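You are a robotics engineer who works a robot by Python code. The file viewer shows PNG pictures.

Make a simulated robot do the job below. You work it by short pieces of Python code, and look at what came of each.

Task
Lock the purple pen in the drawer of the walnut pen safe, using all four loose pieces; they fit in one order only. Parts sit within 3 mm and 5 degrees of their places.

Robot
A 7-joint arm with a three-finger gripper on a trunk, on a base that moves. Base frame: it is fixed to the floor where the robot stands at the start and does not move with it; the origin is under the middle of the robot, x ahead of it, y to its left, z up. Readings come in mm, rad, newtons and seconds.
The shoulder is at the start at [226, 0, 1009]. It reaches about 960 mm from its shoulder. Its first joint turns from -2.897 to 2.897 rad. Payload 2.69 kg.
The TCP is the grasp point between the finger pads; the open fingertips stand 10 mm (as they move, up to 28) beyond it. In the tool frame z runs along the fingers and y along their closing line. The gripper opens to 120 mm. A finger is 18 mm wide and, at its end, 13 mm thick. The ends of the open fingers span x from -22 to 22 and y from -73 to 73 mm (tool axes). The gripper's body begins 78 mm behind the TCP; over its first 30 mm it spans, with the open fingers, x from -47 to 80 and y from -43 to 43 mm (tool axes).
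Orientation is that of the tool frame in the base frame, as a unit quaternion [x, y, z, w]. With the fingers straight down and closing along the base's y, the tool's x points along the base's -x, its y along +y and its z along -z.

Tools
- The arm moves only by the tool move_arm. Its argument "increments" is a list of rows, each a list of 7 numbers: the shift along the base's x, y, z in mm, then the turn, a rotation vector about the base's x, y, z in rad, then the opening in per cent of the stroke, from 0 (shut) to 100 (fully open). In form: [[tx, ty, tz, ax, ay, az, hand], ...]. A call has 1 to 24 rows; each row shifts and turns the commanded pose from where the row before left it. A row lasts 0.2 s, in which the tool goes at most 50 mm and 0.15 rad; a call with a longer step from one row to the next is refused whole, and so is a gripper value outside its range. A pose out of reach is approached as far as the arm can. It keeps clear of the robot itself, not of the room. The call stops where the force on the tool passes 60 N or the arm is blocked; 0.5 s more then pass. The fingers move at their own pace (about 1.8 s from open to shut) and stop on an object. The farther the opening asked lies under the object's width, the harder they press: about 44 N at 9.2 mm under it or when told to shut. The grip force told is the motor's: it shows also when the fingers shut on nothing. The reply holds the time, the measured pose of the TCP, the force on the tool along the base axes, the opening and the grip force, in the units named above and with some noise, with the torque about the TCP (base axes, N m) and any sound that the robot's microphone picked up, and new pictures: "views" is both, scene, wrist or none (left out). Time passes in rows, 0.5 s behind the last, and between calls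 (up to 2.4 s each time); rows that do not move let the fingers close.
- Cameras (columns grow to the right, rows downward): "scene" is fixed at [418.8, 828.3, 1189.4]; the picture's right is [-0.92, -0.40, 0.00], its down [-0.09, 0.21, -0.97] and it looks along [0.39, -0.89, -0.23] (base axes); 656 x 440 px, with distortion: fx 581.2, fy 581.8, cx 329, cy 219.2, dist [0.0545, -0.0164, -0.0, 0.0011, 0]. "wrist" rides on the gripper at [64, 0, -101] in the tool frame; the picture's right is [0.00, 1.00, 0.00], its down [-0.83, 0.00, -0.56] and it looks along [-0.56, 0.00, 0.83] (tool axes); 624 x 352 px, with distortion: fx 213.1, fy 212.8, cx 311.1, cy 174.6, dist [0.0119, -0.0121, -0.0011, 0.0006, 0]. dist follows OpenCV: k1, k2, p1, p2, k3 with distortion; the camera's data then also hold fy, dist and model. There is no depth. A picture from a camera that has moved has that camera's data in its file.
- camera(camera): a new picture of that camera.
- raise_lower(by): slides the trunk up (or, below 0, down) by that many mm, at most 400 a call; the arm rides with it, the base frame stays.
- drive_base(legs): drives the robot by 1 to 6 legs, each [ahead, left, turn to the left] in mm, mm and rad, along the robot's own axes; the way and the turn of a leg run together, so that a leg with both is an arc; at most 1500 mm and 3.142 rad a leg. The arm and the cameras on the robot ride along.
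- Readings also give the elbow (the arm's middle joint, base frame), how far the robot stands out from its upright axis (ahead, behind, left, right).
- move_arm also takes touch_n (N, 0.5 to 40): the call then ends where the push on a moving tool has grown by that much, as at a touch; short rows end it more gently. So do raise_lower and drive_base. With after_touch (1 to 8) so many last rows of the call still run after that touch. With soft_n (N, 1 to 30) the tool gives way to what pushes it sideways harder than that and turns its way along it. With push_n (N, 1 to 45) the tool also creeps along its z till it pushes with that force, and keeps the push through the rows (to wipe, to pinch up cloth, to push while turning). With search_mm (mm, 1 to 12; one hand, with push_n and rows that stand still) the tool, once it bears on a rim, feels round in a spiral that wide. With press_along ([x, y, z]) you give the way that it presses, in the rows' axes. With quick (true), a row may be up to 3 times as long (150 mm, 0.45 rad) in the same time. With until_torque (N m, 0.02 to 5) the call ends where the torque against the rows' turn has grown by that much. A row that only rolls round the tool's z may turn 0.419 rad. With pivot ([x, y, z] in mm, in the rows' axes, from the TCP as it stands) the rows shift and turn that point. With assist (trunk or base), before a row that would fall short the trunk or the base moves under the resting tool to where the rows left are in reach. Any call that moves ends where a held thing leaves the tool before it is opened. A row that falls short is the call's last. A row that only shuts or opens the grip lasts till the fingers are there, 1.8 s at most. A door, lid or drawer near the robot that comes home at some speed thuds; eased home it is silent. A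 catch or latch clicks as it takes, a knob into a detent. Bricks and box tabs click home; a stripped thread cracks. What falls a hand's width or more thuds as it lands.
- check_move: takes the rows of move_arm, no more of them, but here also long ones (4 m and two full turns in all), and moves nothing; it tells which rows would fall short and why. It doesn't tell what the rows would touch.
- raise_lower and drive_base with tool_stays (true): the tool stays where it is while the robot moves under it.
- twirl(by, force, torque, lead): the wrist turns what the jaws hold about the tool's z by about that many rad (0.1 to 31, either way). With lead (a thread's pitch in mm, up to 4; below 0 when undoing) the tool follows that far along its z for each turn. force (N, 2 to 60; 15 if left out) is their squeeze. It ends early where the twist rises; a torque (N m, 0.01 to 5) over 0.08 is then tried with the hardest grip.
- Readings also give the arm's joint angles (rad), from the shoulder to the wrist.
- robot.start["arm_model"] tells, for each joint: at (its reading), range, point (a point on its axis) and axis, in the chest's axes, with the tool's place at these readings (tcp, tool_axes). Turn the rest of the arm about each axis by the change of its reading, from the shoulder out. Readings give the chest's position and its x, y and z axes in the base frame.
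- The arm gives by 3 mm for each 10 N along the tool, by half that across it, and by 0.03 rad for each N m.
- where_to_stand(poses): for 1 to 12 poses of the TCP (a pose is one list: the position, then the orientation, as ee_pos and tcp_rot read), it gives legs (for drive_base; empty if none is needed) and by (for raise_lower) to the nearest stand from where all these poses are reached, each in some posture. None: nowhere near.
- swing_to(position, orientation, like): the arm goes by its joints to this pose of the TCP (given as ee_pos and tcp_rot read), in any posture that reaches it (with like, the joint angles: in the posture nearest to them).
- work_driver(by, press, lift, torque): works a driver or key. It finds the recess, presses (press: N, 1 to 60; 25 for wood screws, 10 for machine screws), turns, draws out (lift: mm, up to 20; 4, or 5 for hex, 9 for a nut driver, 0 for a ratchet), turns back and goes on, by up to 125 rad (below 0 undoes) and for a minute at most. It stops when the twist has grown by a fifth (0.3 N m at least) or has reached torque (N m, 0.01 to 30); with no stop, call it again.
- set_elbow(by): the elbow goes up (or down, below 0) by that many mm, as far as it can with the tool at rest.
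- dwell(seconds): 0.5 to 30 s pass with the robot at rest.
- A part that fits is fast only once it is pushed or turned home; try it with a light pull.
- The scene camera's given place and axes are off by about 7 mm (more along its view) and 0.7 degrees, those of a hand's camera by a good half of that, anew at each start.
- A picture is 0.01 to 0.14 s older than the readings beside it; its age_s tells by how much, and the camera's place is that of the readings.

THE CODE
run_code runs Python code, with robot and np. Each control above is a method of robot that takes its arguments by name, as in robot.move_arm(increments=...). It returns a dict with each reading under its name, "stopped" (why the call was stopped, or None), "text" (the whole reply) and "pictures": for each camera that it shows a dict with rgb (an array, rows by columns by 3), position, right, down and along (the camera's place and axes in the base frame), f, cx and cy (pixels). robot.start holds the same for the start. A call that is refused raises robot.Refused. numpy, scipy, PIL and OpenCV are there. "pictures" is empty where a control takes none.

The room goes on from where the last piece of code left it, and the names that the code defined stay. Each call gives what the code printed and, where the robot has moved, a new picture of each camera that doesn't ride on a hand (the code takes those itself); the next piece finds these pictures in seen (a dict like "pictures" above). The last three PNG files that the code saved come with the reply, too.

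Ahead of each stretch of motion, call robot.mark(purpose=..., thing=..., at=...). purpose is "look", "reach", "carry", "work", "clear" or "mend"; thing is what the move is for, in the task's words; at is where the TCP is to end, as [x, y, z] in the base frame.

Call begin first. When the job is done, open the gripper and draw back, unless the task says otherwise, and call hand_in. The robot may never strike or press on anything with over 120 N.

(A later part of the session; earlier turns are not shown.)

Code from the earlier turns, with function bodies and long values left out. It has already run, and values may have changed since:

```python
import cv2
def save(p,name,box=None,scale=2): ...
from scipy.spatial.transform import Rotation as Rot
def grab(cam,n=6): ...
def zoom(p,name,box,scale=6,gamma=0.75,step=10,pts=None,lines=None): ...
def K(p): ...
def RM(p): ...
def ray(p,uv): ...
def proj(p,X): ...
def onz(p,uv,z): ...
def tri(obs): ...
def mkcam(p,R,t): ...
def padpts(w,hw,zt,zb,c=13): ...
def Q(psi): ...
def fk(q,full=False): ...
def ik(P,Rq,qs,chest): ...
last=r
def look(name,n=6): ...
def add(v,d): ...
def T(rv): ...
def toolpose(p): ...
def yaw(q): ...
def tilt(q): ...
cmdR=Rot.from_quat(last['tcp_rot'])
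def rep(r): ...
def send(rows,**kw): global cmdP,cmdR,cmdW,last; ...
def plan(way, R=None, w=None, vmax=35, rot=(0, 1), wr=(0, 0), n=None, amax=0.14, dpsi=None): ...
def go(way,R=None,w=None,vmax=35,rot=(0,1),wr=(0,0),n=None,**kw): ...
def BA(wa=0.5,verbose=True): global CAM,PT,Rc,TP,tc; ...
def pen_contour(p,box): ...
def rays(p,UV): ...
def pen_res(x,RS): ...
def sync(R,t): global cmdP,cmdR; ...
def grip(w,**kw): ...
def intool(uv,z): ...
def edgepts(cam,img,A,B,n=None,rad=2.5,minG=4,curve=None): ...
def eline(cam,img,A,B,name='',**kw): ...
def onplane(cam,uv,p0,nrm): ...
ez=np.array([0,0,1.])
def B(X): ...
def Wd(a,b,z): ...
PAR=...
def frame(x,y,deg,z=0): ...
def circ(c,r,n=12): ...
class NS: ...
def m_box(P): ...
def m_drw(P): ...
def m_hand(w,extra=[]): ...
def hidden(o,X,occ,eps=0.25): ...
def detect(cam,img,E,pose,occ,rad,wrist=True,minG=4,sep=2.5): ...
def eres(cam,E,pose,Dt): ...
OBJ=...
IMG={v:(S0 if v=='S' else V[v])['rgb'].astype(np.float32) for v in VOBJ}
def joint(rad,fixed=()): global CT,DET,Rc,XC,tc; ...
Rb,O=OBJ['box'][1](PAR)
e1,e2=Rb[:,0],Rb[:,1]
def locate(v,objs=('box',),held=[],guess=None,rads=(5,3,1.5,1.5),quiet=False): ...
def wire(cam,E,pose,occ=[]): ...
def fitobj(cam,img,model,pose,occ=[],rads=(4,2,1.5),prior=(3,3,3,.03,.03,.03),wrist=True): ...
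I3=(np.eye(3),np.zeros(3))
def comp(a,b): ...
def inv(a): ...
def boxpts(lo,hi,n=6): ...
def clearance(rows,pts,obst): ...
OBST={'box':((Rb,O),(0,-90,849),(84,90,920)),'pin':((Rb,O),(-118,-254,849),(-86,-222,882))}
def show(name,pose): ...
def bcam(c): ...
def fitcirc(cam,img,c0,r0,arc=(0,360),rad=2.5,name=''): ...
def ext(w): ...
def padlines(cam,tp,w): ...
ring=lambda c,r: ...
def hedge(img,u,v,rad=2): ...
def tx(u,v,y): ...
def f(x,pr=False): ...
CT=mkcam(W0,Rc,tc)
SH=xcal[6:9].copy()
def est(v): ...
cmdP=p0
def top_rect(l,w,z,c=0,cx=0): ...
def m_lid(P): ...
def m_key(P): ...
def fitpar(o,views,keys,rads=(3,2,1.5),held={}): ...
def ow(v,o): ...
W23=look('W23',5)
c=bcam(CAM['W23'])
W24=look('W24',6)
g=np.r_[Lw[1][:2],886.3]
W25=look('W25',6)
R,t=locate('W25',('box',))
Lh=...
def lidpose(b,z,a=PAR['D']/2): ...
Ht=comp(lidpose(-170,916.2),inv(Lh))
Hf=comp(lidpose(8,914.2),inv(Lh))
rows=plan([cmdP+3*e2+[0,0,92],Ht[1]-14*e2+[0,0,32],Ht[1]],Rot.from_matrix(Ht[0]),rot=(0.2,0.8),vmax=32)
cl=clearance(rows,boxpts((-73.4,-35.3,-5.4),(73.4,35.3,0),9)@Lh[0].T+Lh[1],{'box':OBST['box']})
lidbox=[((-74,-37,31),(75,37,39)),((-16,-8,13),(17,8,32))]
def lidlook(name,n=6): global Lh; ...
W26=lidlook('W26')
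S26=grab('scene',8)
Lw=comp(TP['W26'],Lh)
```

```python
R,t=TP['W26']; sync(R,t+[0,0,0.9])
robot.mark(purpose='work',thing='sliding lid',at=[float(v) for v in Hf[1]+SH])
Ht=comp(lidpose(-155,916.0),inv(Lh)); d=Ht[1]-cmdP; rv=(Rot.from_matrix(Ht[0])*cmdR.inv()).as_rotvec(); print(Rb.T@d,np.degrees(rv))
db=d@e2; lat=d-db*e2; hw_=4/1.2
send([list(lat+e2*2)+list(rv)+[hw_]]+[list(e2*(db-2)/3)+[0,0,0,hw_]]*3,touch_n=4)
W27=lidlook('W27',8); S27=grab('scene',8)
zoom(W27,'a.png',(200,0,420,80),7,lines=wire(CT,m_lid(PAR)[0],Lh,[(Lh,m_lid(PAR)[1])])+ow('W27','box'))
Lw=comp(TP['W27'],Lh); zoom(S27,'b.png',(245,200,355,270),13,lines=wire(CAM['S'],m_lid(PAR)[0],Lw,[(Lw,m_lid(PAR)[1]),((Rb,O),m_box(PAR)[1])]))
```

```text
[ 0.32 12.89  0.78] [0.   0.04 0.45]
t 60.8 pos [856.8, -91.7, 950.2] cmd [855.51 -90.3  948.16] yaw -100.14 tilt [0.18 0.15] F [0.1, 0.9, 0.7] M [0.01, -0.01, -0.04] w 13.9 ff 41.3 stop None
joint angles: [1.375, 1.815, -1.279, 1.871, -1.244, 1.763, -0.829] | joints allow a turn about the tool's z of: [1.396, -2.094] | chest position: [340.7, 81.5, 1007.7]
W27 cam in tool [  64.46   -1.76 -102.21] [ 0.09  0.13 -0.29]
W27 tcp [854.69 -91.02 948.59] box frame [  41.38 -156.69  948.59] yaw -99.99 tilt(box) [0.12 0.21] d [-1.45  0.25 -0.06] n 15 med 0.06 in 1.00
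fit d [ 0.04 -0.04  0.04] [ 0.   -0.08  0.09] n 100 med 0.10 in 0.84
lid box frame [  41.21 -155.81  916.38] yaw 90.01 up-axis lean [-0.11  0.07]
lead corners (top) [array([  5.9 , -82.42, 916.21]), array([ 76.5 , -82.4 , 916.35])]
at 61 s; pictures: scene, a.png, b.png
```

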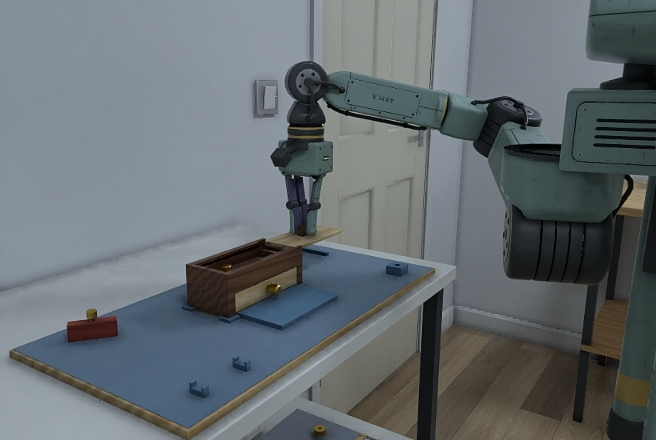

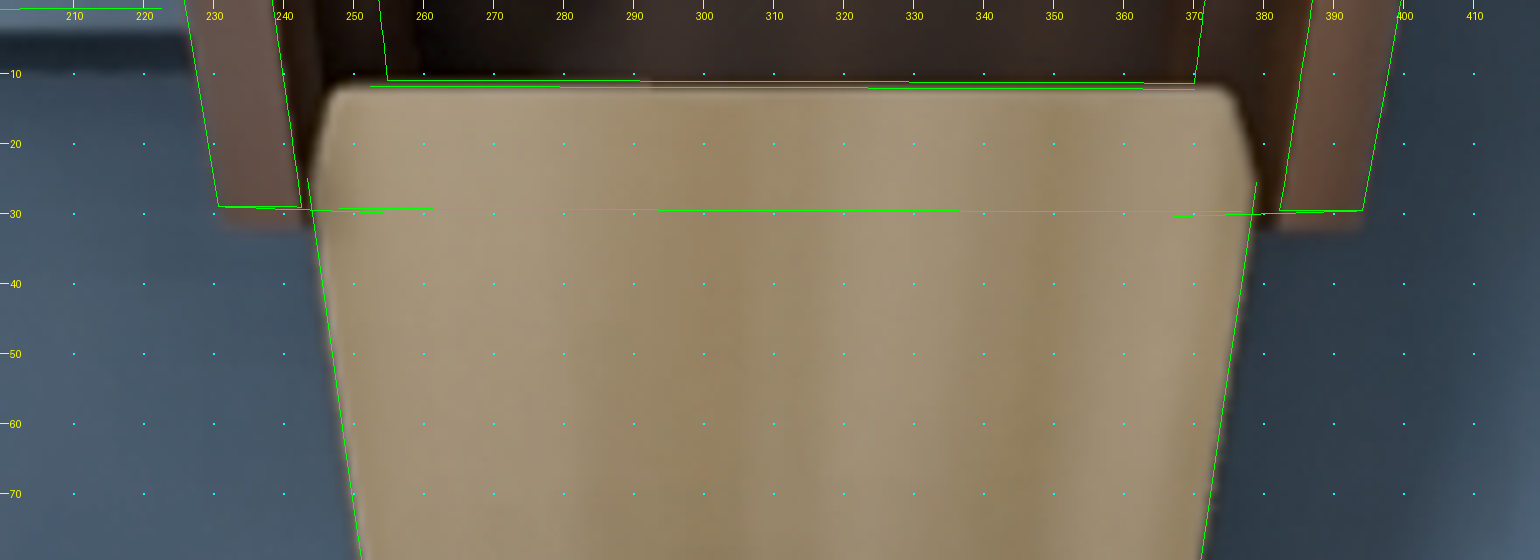

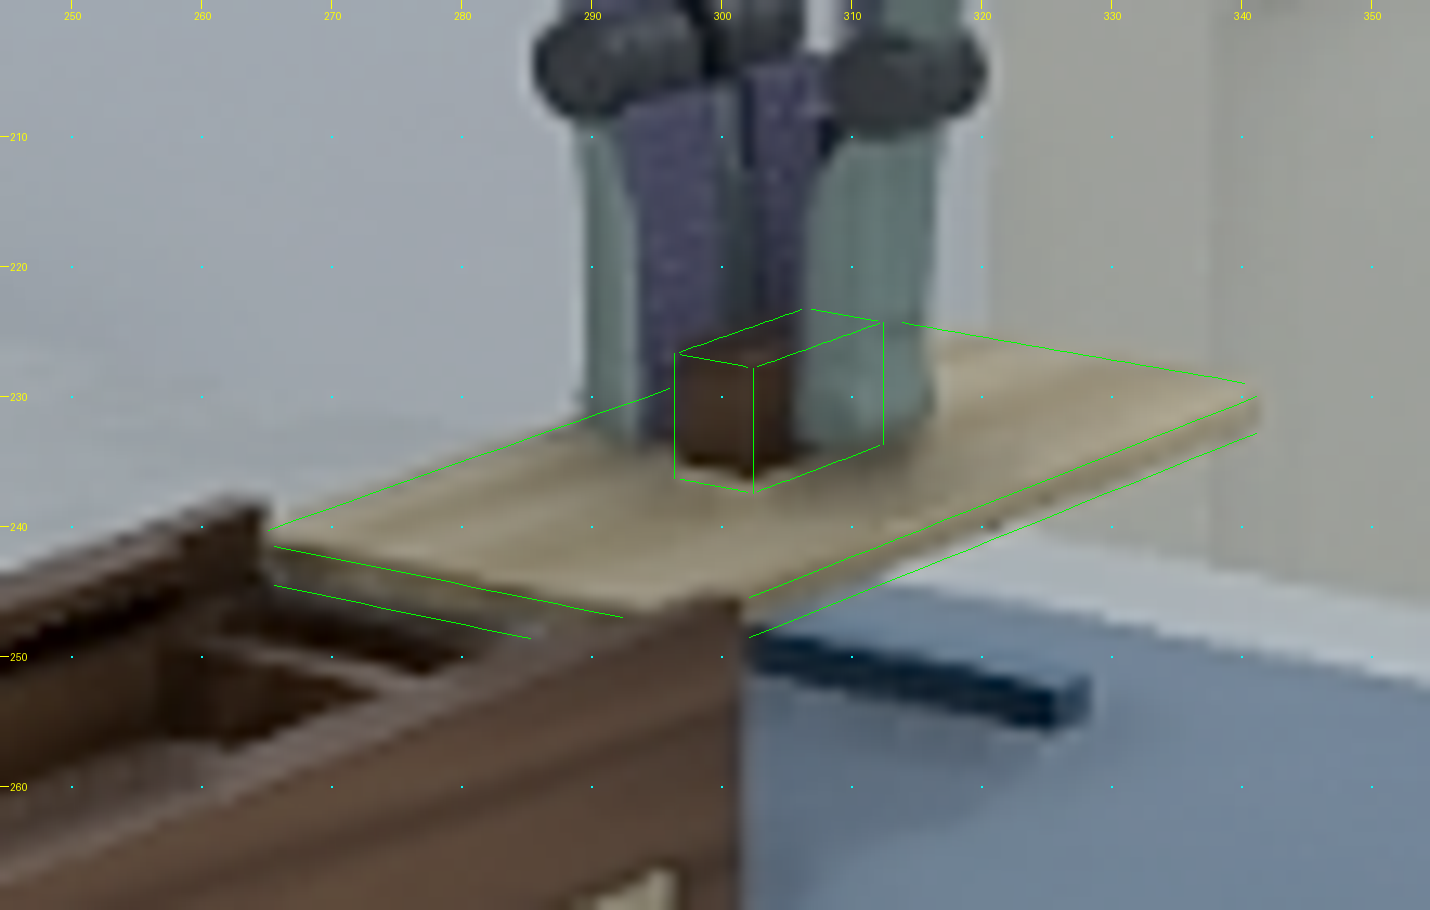

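```python
R,t=TP['W27']; sync(R,t+1.4*e2+[0,0,0.2])
send([list(e1*0.3+e2*3-ez*0.9)+[0,0,0,hw_],list(e1*0.25+e2*3-ez*0.9)+[0,0,0,hw_],list(e2*3-ez*0.6)+[0,0,0,hw_]],touch_n=4)
def lidlook(name,n=6):
    global Lh
    W=look(name,n); R,t=locate(name,('box',),held=[((-74,-36,31),(76.5,36,39)),((-16,-8,13),(17,8,32))],guess=(est(name)[0],cmdP),rads=(3,2,1.5))
    Lh=fitobj(CT,W['rgb'],m_lid(PAR),Lh,[(I3,m_hand(13.5)),(comp(inv(TP[name]),(Rb,O)),m_box(PAR)[1]+np.array([[-2,-2,0],[2,2,0]]))],rads=(2,1.5),prior=(.5,.5,.2,.001,.003,.003)); show('lid',comp(TP[name],Lh))
    Lw=comp(TP[name],Lh); print('lead corners (top)',[B(Lw[1]+Lw[0]@[73.4,s*35.3,0]) for s in(1,-1)]); return W
W28=lidlook('W28',8); S28=grab('scene',8)
zoom(W28,'a.png',(200,0,420,80),7,lines=ow('W28','box'))
zoom(S28,'b.png',(240,215,320,265),18,gamma=0.6)
```

```text
t 61.8 pos [857.9, -83.3, 949.3] cmd [857.04 -80.87 946.39] yaw -100.14 tilt [0.18 0.15] F [0.0, -0.4, 0.1] M [0.01, 0.01, 0.01] w 13.9 ff 41.3 stop None
joint angles: [1.36, 1.817, -1.285, 1.878, -1.243, 1.756, -0.808] | joints allow a turn about the tool's z of: [1.396, -2.269] | chest position: [340.7, 81.5, 1007.7]
W28 cam in tool [  65.13   -1.38 -101.2 ] [ 0.15  0.1  -0.3 ]
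W28 tcp [856.93 -81.32 946.6 ] box frame [  41.9  -146.74  946.6 ] yaw -99.99 tilt(box) [0.07 0.29] d [-0.44  1.34 -0.82] n 54 med 0.06 in 1.00
fit d [ 0.02  0.01 -0.01] [ 0.01 -0.02 -0.04] n 92 med 0.10 in 0.83
lid box frame [  41.72 -145.8   914.41] yaw 90.05 up-axis lean [-0.06  0.01]
lead corners (top) [array([  6.35, -72.43, 914.35]), array([ 76.95, -72.37, 914.42])]
at 62 s; pictures: scene, a.png, b.png
```

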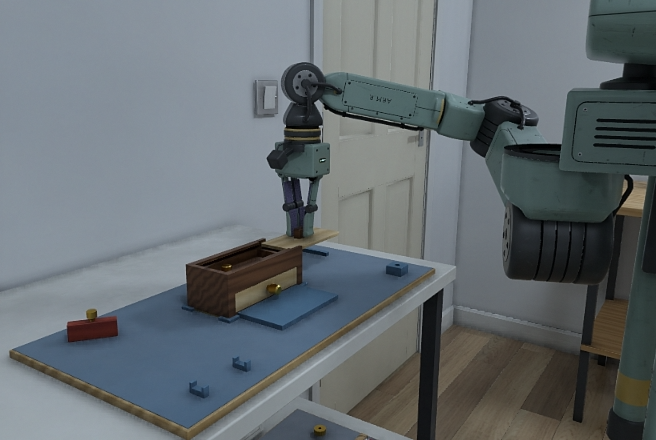

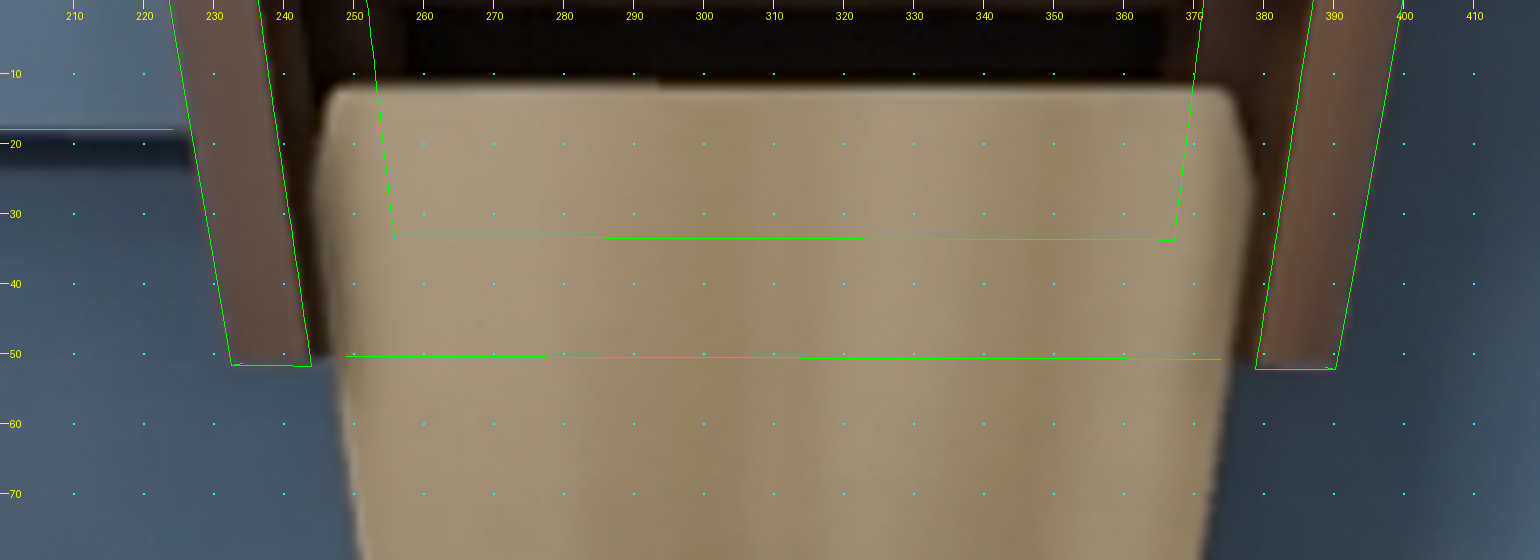

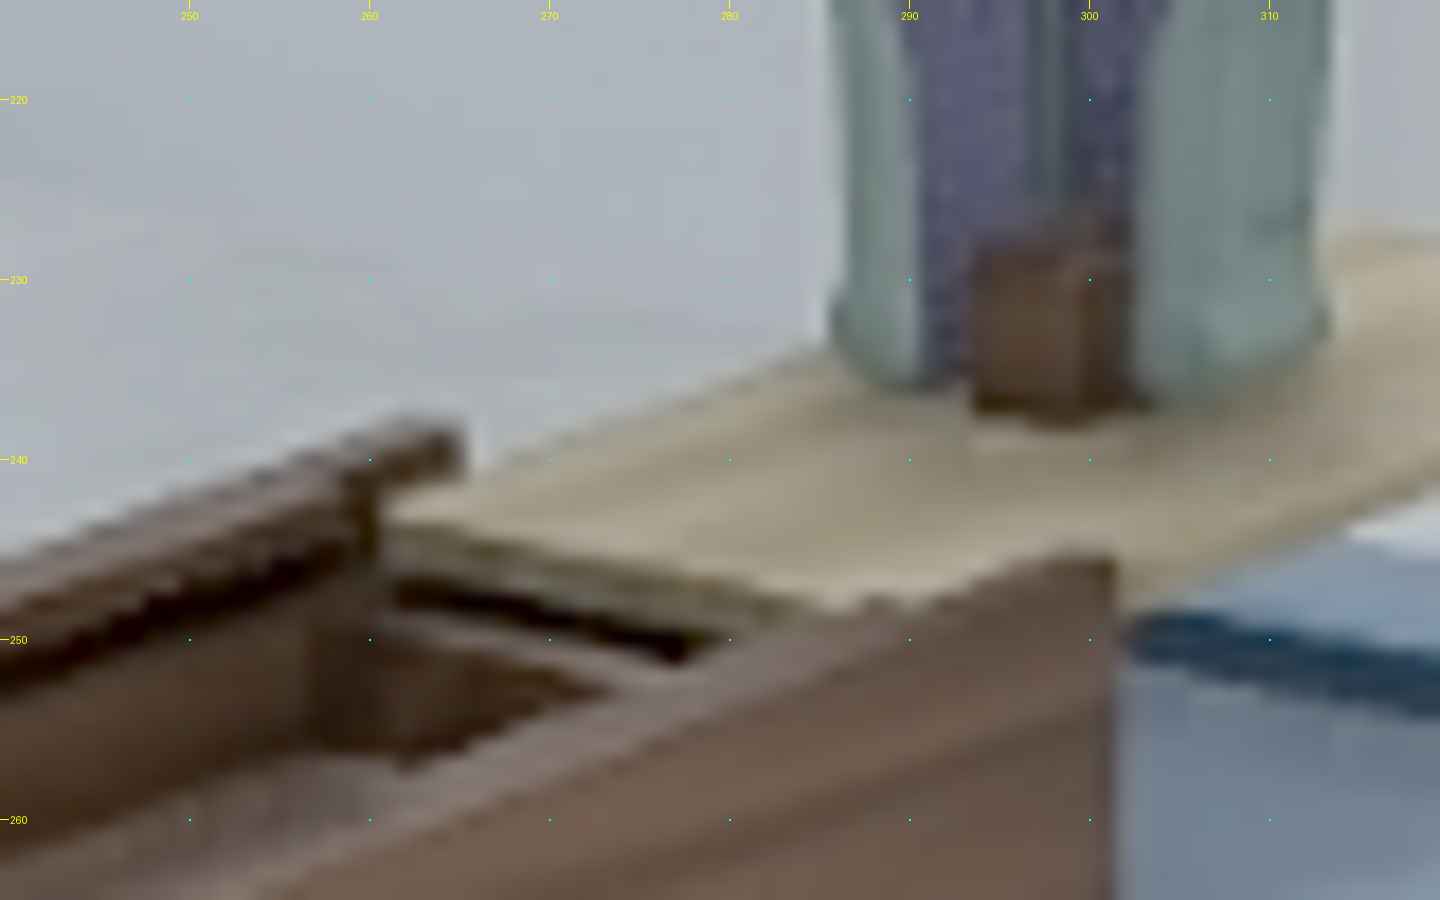

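```python
sync(*TP['W28'])
send([list(e2*3-ez*0.3+e1*0.1)+[0,0,0,hw_]]+[list(e2*3)+[0,0,0,hw_]]*2+[list(e2*5)+[0,0,0,hw_]]*9,touch_n=6)
W29=lidlook('W29',5)
zoom(W29,'a.png',(0,0,624,352),2,step=50)
```

```text
t 64.5 pos [866.7, -30.1, 946.6] cmd [866.39 -28.15 946.3 ] yaw -100.14 tilt [0.18 0.15] F [0.4, 0.0, 0.9] M [0.02, -0.04, -0.01] w 13.9 ff 41.0 stop None
joint angles: [1.26, 1.84, -1.295, 1.904, -1.222, 1.73, -0.684] | joints allow a turn about the tool's z of: [1.396, -2.269] | chest position: [340.7, 81.5, 1007.7]
W29 cam in tool [  64.65   -0.17 -103.7 ] [ 0.2   0.03 -0.28]
W29 tcp [866.56 -28.65 946.05] box frame [ 42.26 -93.2  946.05] yaw -100.02 tilt(box) [0.09 0.3 ] d [0.1  0.98 0.6 ] n 108 med 0.09 in 0.95
fit d [-0.05  0.1  -0.13] [0.01 0.09 0.02] n 59 med 0.12 in 0.81
lid box frame [ 42.18 -92.31 913.99] yaw 90.01 up-axis lean [-0.07 -0.08]
lead corners (top) [array([  6.87, -18.91, 914.05]), array([ 77.47, -18.91, 914.14])]
at 65 s; pictures: scene, a.png
```

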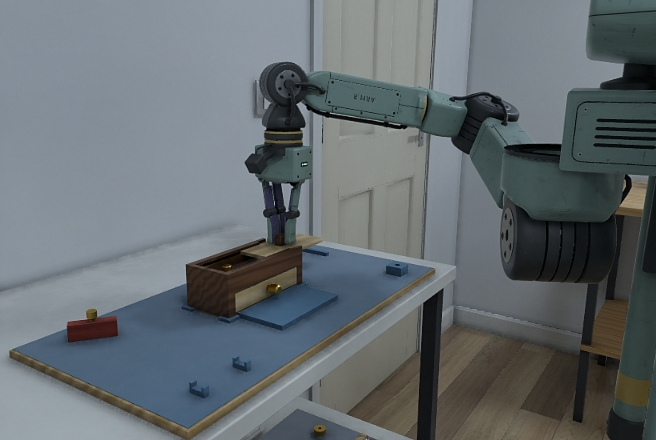

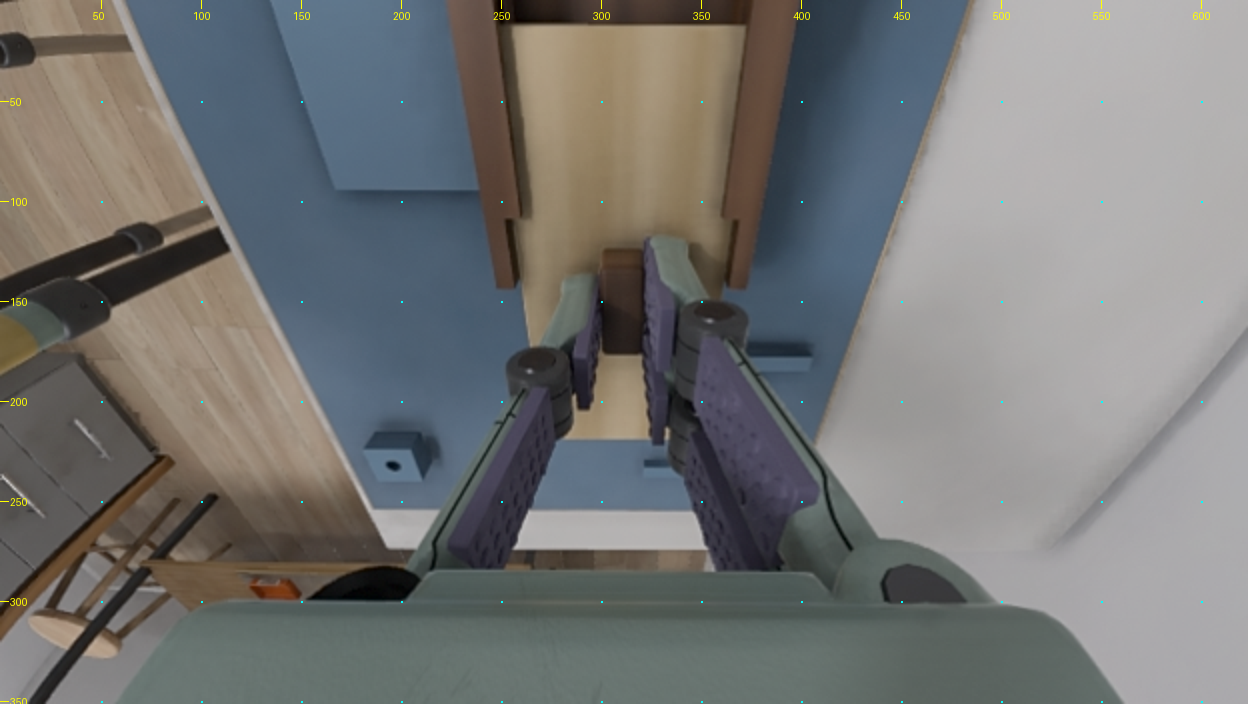

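```python
sync(*TP['W29'])
send([list(e2*5-e1*0.045+ez*0.035)+[0,0,0,hw_]]*19+[list(e2*s_)+[0,0,0,hw_] for s_ in(3,1.6,1,0.8,0.6)],touch_n=6)
W30=lidlook('W30',6)
zoom(W30,'a.png',(0,0,624,352),2.5,step=50,lines=ow('W30','box'))
```

```text
t 68.7 pos [880.1, 51.5, 947.3] cmd [880.1  51.5 947.3] yaw -100.07 tilt [ 0.4  -0.12] F [2.3, 0.5, 0.9] M [-0.05, -0.04, 0.01] w 13.9 ff 41.5 stop stopped in row 18: the force on the tool changed by as much as was asked; the commanded pose now lies on the row's line, as far along as the tool got
joint angles: [1.086, 1.883, -1.319, 1.908, -1.199, 1.689, -0.508] | joints allow a turn about the tool's z of: [3.665, -2.443] | chest position: [340.8, 81.5, 1007.7] | stopped in row 18: the force on the tool changed by as much as was asked; the commanded pose now lies on the row's line, as far along as the tool got
W30 cam in tool [  65.01   -0.46 -103.16] [ 0.12  0.19 -0.14]
W30 tcp [879.77  52.44 946.21] box frame [ 41.21 -11.06 946.21] yaw -100.04 tilt(box) [ 0.35 -0.04] d [-0.12  0.4   0.19] n 136 med 0.09 in 0.86
fit d [-0.05  0.18 -0.11] [ 0.    0.16 -0.03] n 53 med 0.12 in 0.89
lid box frame [ 41.47 -10.4  914.25] yaw 90.02 up-axis lean [-0.34  0.1 ]
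lead corners (top) [array([  6.14,  62.98, 913.92]), array([ 76.74,  63.01, 914.33])]
at 69 s; pictures: scene, a.png
```

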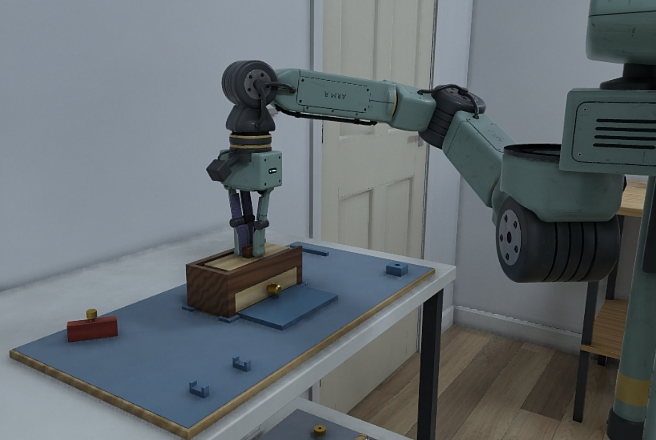

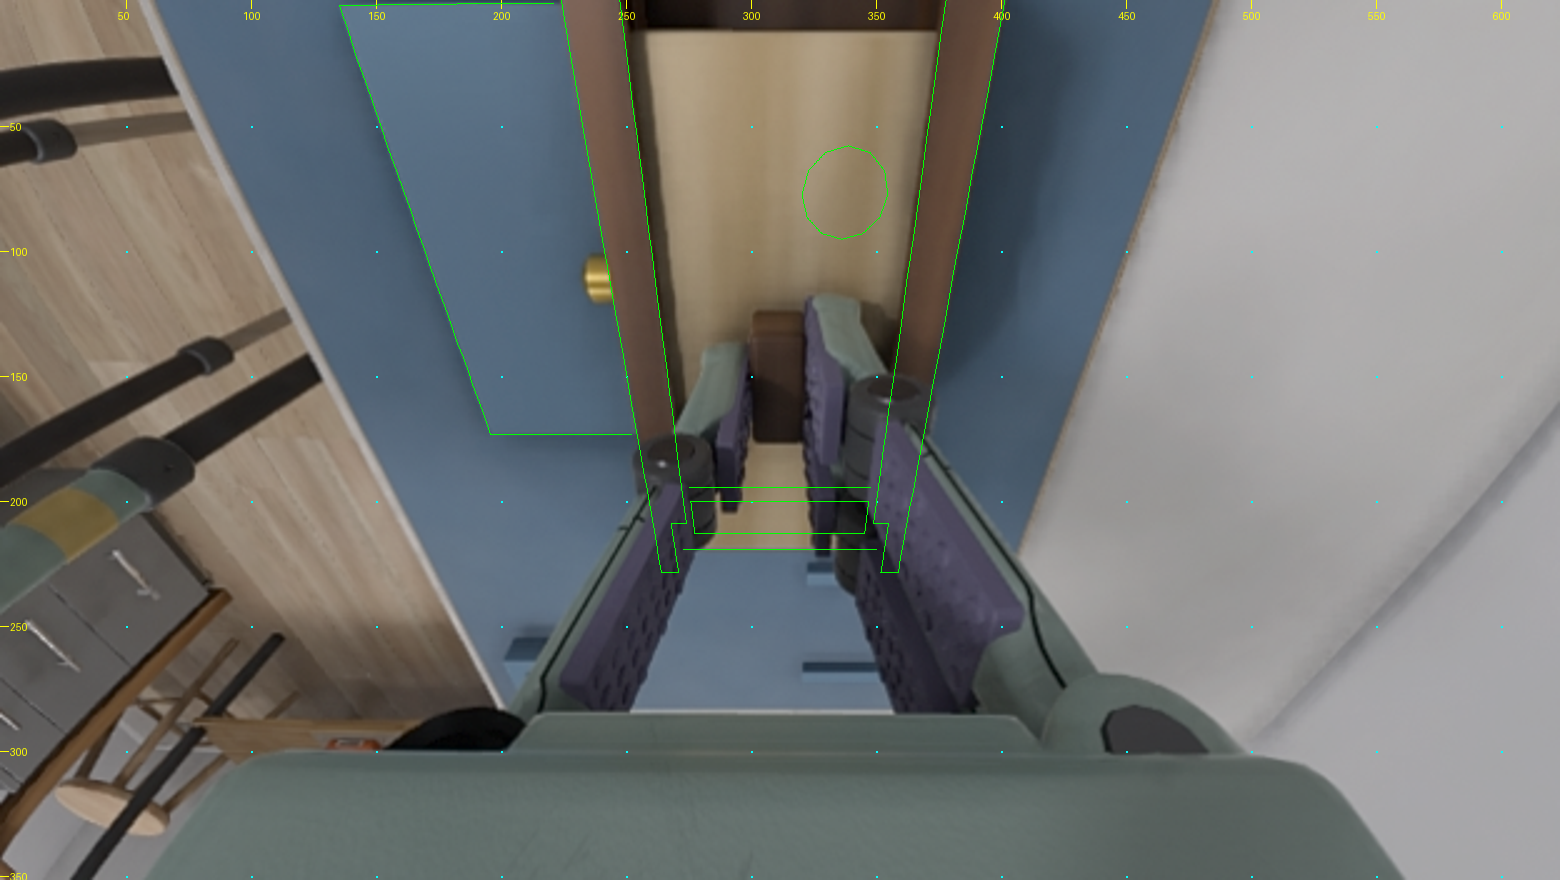

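```python
sync(*TP['W30'])
send([list(e2*1.5+e1*0.7+ez*0.1)+[0,0,0,hw_]]+[list(e2*s_)+[0,0,0,hw_] for s_ in(4,5,4,2.5,1.4,1,0.6)],touch_n=6)
if last['stopped']: cmdP=cmdP-SH
W31=lidlook('W31',6)
zoom(W31,'a.png',(0,0,624,352),2.5,step=50,lines=ow('W31','box'))
S31=grab('scene',8); zoom(S31,'b.png',(175,215,320,325),9,gamma=0.65)
```

```text
t 70.5 pos [883.8, 66.1, 946.7] cmd [883.8  66.1 946.7] yaw -100.14 tilt [-0.09 -0.07] F [0.1, 0.7, 0.0] M [-0.03, 0.0, -0.01] w 13.9 ff 40.8 stop stopped in row 6: the force on the tool changed by as much as was asked; the commanded pose now lies on the row's line, as far along as the tool got
joint angles: [1.047, 1.888, -1.33, 1.894, -1.19, 1.688, -0.485] | joints allow a turn about the tool's z of: [3.491, -2.618] | chest position: [340.6, 81.5, 1007.7] | stopped in row 6: the force on the tool changed by as much as was asked; the commanded pose now lies on the row's line, as far along as the tool got
W31 cam in tool [  63.54    0.46 -103.8 ] [ 0.16  0.23 -0.18]
W31 tcp [882.94  66.46 946.06] box frame [ 41.9    3.31 946.06] yaw -99.99 tilt(box) [-0.09  0.  ] d [-0.88  0.3   0.46] n 165 med 0.09 in 0.92
fit d [-0.02 -0.02 -0.1 ] [-0.    0.08 -0.03] n 51 med 0.04 in 0.88
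lid box frame [ 41.89   3.96 914.2 ] yaw 90.10 up-axis lean [ 0.1  -0.02]
lead corners (top) [array([  6.46,  77.3 , 914.29]), array([ 77.06,  77.42, 914.16])]
at 70 s; pictures: scene, a.png, b.png
```

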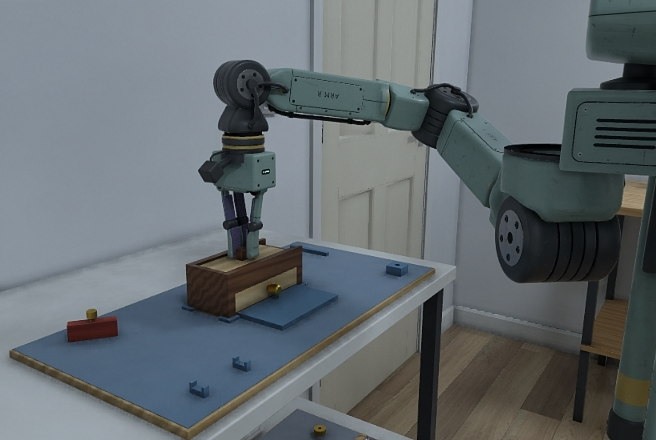

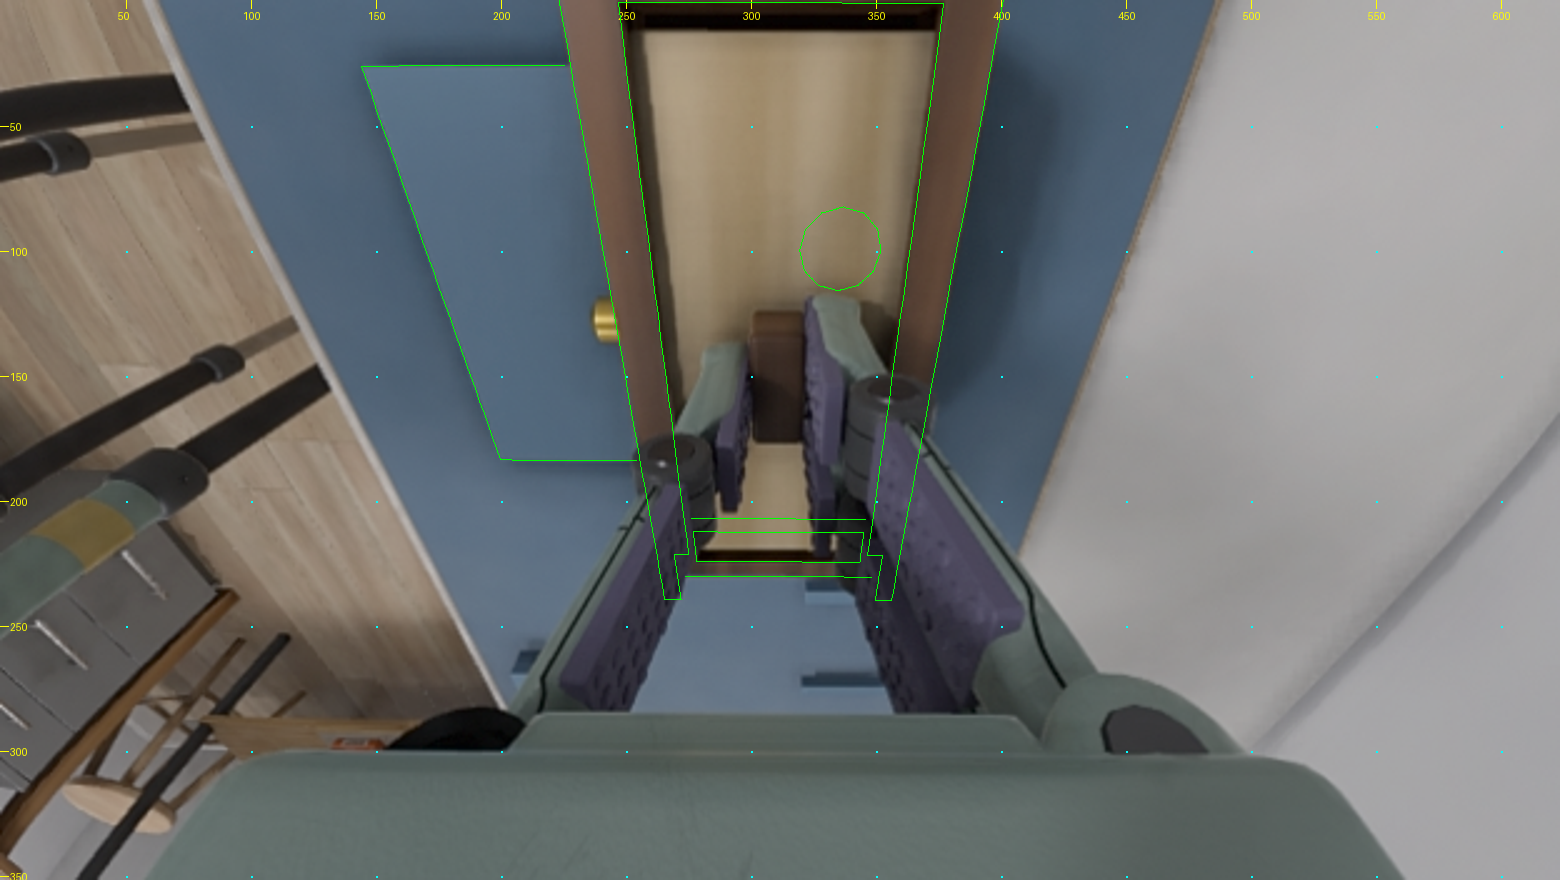

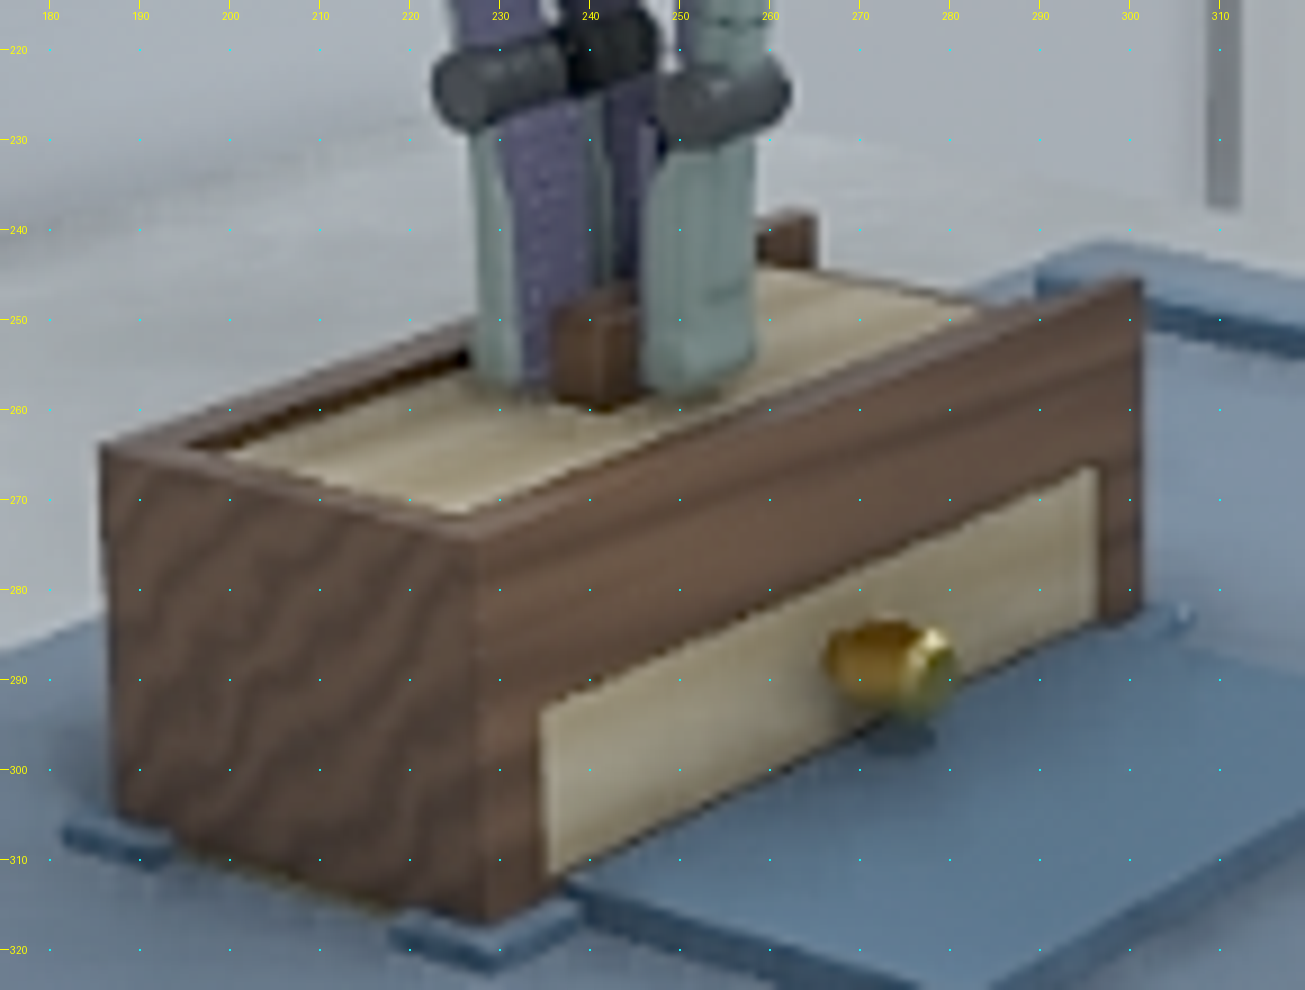

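```python
sync(*TP['W31'])
send([list(e2*s_)+[0,0,0,hw_] for s_ in(0.8,0.8,0.8,0.8,0.6,0.5,0.4)],touch_n=10)
if last['stopped']: cmdP=cmdP-SH
W32=lidlook('W32',6)
zoom(W32,'a.png',(210,0,410,260),4,step=20,gamma=0.55)
```

```text
t 72.2 pos [883.5, 69.2, 947.5] cmd [883.75  71.09 946.06] yaw -100.14 tilt [-0.01 -0.16] F [1.5, -1.3, 3.7] M [-0.02, 0.07, -0.02] w 13.9 ff 41.7 stop None
joint angles: [1.038, 1.89, -1.332, 1.894, -1.19, 1.686, -0.476] | joints allow a turn about the tool's z of: [3.491, -2.618] | chest position: [340.6, 81.3, 1007.7]
W32 cam in tool [  66.99   -0.42 -101.49] [ 0.17  0.23 -0.25]
W32 tcp [883.51  71.6  946.21] box frame [ 41.57   8.47 946.21] yaw -99.85 tilt(box) [-0.01 -0.36] d [0.07 1.27 0.51] n 192 med 0.13 in 0.92
fit d [-0.19 -0.11  0.08] [-0.    0.06 -0.  ] n 19 med 0.15 in 0.84
lid box frame [ 41.49   8.73 914.26] yaw 90.24 up-axis lean [0.02 0.28]
lead corners (top) [array([  5.88,  81.98, 913.92]), array([ 76.48,  82.28, 913.9 ])]
at 72 s; pictures: scene, a.png
```

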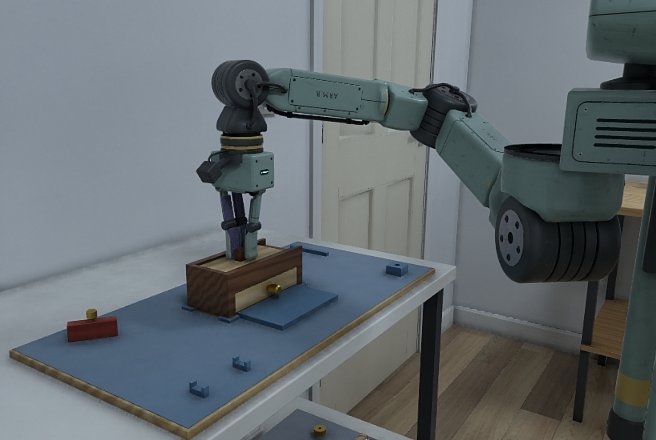

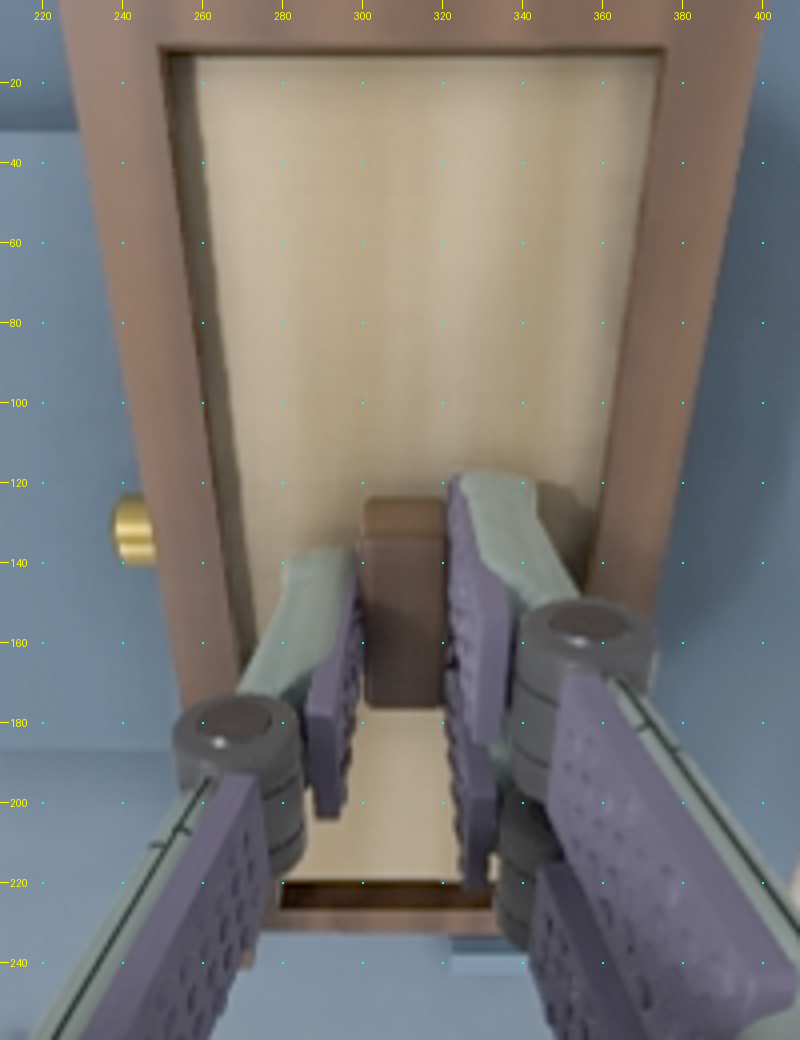

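```python
sync(*TP['W32'])
robot.mark(purpose='clear',thing='sliding lid',at=[float(v) for v in cmdP+SH+[0,0,30]])
grip(26)
g=np.array([PAR['kx'],PAR['ky'],903.]); psi=PAR['kth']-180
robot.mark(purpose='reach',thing='red key',at=[float(v) for v in g+SH])
rows=plan([cmdP+[0,0,36],g+[0,0,66],g+[0,0,22]],Q(psi),26,rot=(0.1,0.8),vmax=32)
cl=clearance(rows,np.vstack([boxpts((-22,13,-30),(22,27,28)),boxpts((-9,-27,-30),(9,-13,28))]),{'box':((Rb,O),(0,81,849),(84,90,920)),'back':((Rb,O),(72.6,-90,849),(84,90,920)),'handle':((Rb,O),(35,-8,914),(49,24,932))}); print(len(rows),cl); assert min(cl.values())>2.5
print(robot.check_move(increments=[[float(v) for v in r_] for r_ in rows])['text'])
send(rows)
W33=look('W33',8); OBJ['lidin']=(m_lid,lambda P:lidpose(8,914))
R,t=locate('W33',('key',)); print('key in tool',R.T@(OBJ['key'][1](PAR)[1]-t))
zoom(W33,'a.png',(0,0,624,352),2.5,step=50,lines=ow('W33','box')+ow('W33','key')); zoom(W33,'b.png',(265,80,365,185),9)
```

```text
t 72.8 pos [883.7, 69.7, 946.7] cmd [883.51  71.6  946.21] yaw -100.14 tilt [-0.09 -0.07] F [-0.1, -0.8, -0.9] M [-0.02, -0.02, 0.01] w 26.1 ff 0.1 stop None
mean force: [0.75, -0.56, 0.55] | joint angles: [1.037, 1.89, -1.332, 1.897, -1.192, 1.684, -0.473] | joints allow a turn about the tool's z of: [3.491, -2.618] | chest position: [340.6, 81.4, 1007.7]
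11 {'box': 27.9, 'back': 4.1, 'handle': 5.5}
every row is in reach
t 75.4 pos [992.3, 272.8, 926.6] cmd [992.39 275.76 925.  ] yaw -137.55 tilt [0.66 0.5 ] F [0.6, 0.1, -1.1] M [0.02, -0.03, 0.0] w 26.1 ff 0.1 stop None
joint angles: [0.38, 1.908, -1.573, 1.368, -1.243, 1.625, 0.258] | joints allow a turn about the tool's z of: [2.793, -3.316] | chest position: [340.6, 81.4, 1007.4]
W33 cam in tool [  64.61    0.16 -100.87] [-0.02  0.06 -0.19]
W33 tcp [990.76 273.4  924.1 ] box frame [112.22 225.8  924.1 ] yaw -137.46 tilt(box) [0.51 0.59] d [-1.48  0.38 -0.59] n 44 med 0.51 in 0.48
key in tool [ 2.1  -0.67 51.06]
at 75 s; pictures: scene, a.png, b.png
```

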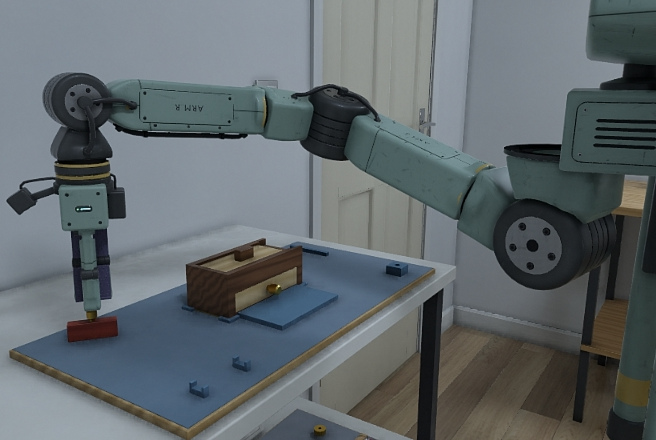

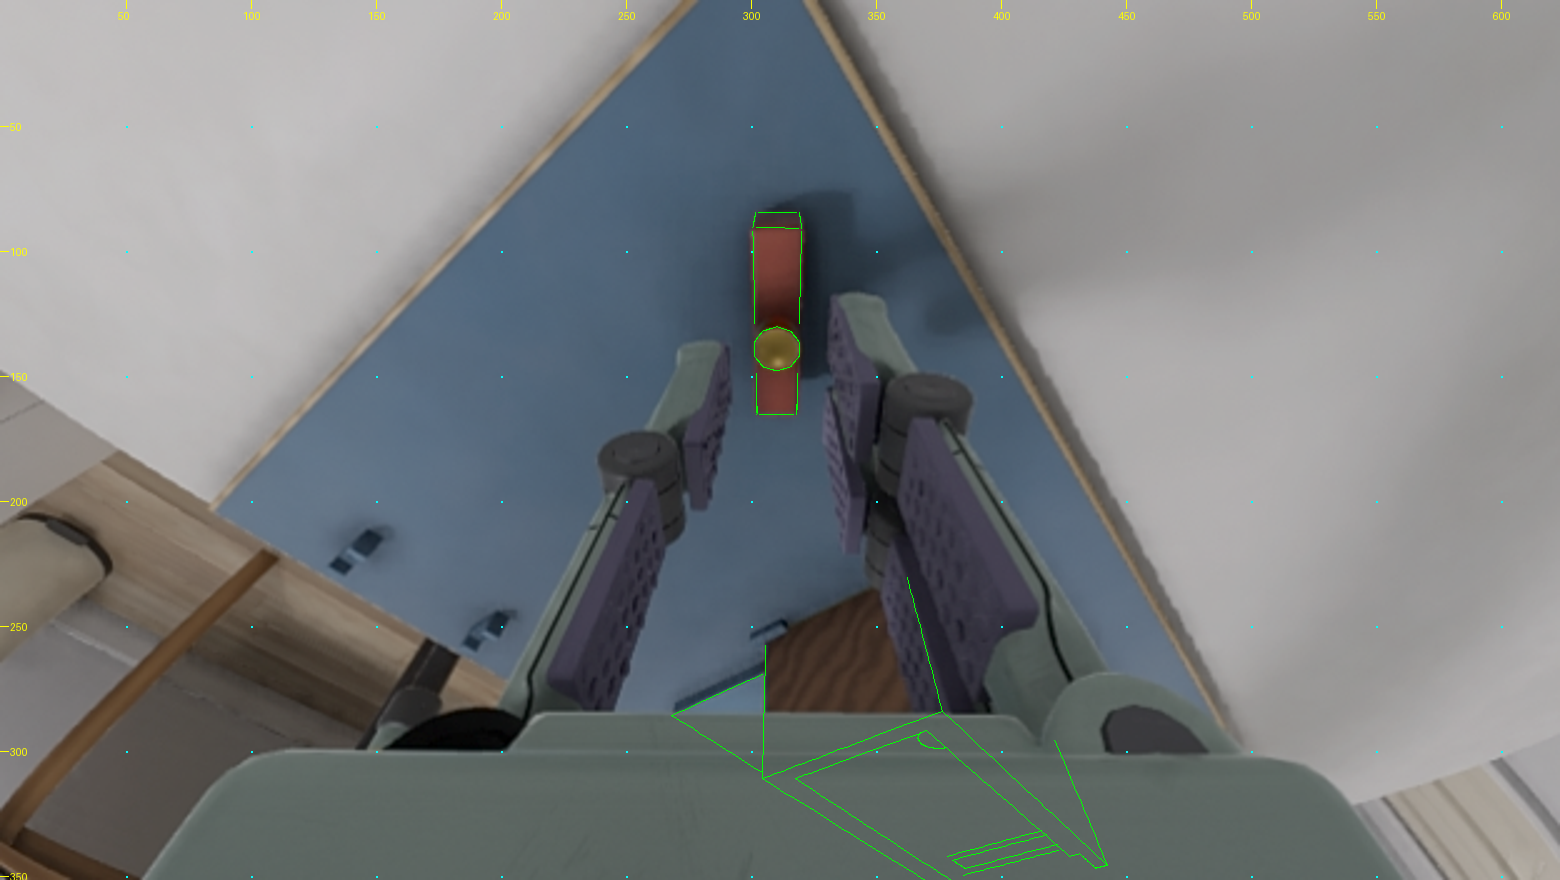

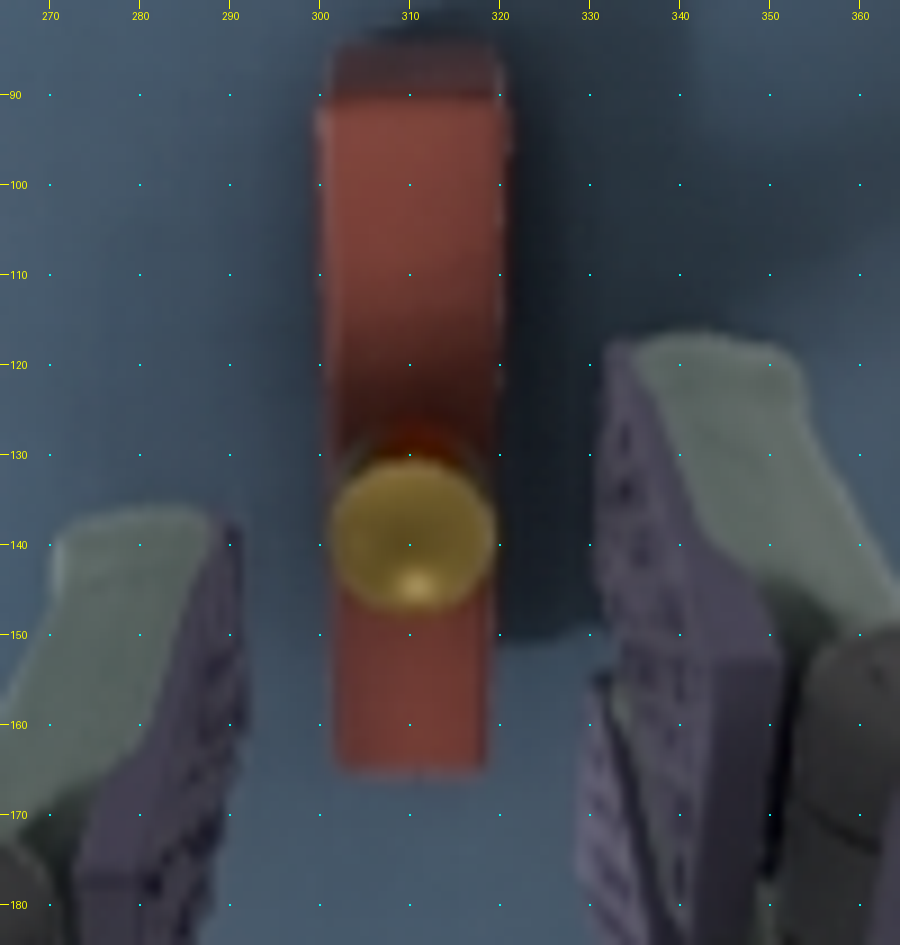

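```python
PAR.update(kw=7.25,kw2=7.25,kl=30.1,kl2=30.1,kz=872.7,kh=22.8,nh=14.3,nr=6.4)
R,t=locate('W33',('key',)); sync(R,t)
Rt=Q(psi); g=np.array([PAR['kx'],PAR['ky'],903.])-Rt.apply([0,0.7,0])
go([g],Rt,22,vmax=10)
W34=look('W34',6); R,t=locate('W34',('key',),guess=(est('W34')[0],cmdP)); kn=R.T@(OBJ['key'][1](PAR)[1]+[0,0,10]-t); print('knob in tool',kn)
zoom(W34,'b.png',(265,80,365,195),8,lines=ow('W34','key')); S34=grab('scene',6); zoom(S34,'a.png',(55,280,130,350),12,step=5)
```

```text
W33 tcp [991.01 273.67 924.97] box frame [112.42 226.11 924.97] yaw -137.45 tilt(box) [0.53 0.62] d [-1.22  0.65  0.29] n 46 med 0.13 in 0.89
t 76.3 pos [994.5, 276.6, 903.7] cmd [991.92 276.27 903.  ] yaw -137.55 tilt [-0.36 -0.02] F [0.4, 0.5, -0.6] M [-0.04, 0.0, 0.03] w 22.2 ff 0.0 stop None
joint angles: [0.363, 1.878, -1.6, 1.36, -1.257, 1.613, 0.26] | joints allow a turn about the tool's z of: [2.793, -3.142] | chest position: [340.8, 81.5, 1007.4]
W34 cam in tool [  64.09   -1.09 -102.91] [-0.04  0.09 -0.19]
W34 tcp [992.63 277.55 902.72] box frame [113.34 230.22 902.72] yaw -137.42 tilt(box) [-0.39 -0.1 ] d [-1.44  0.58  0.33] n 50 med 0.24 in 0.80
knob in tool [-1.28  1.25 20.03]
at 76 s; pictures: scene, b.png, a.png
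```

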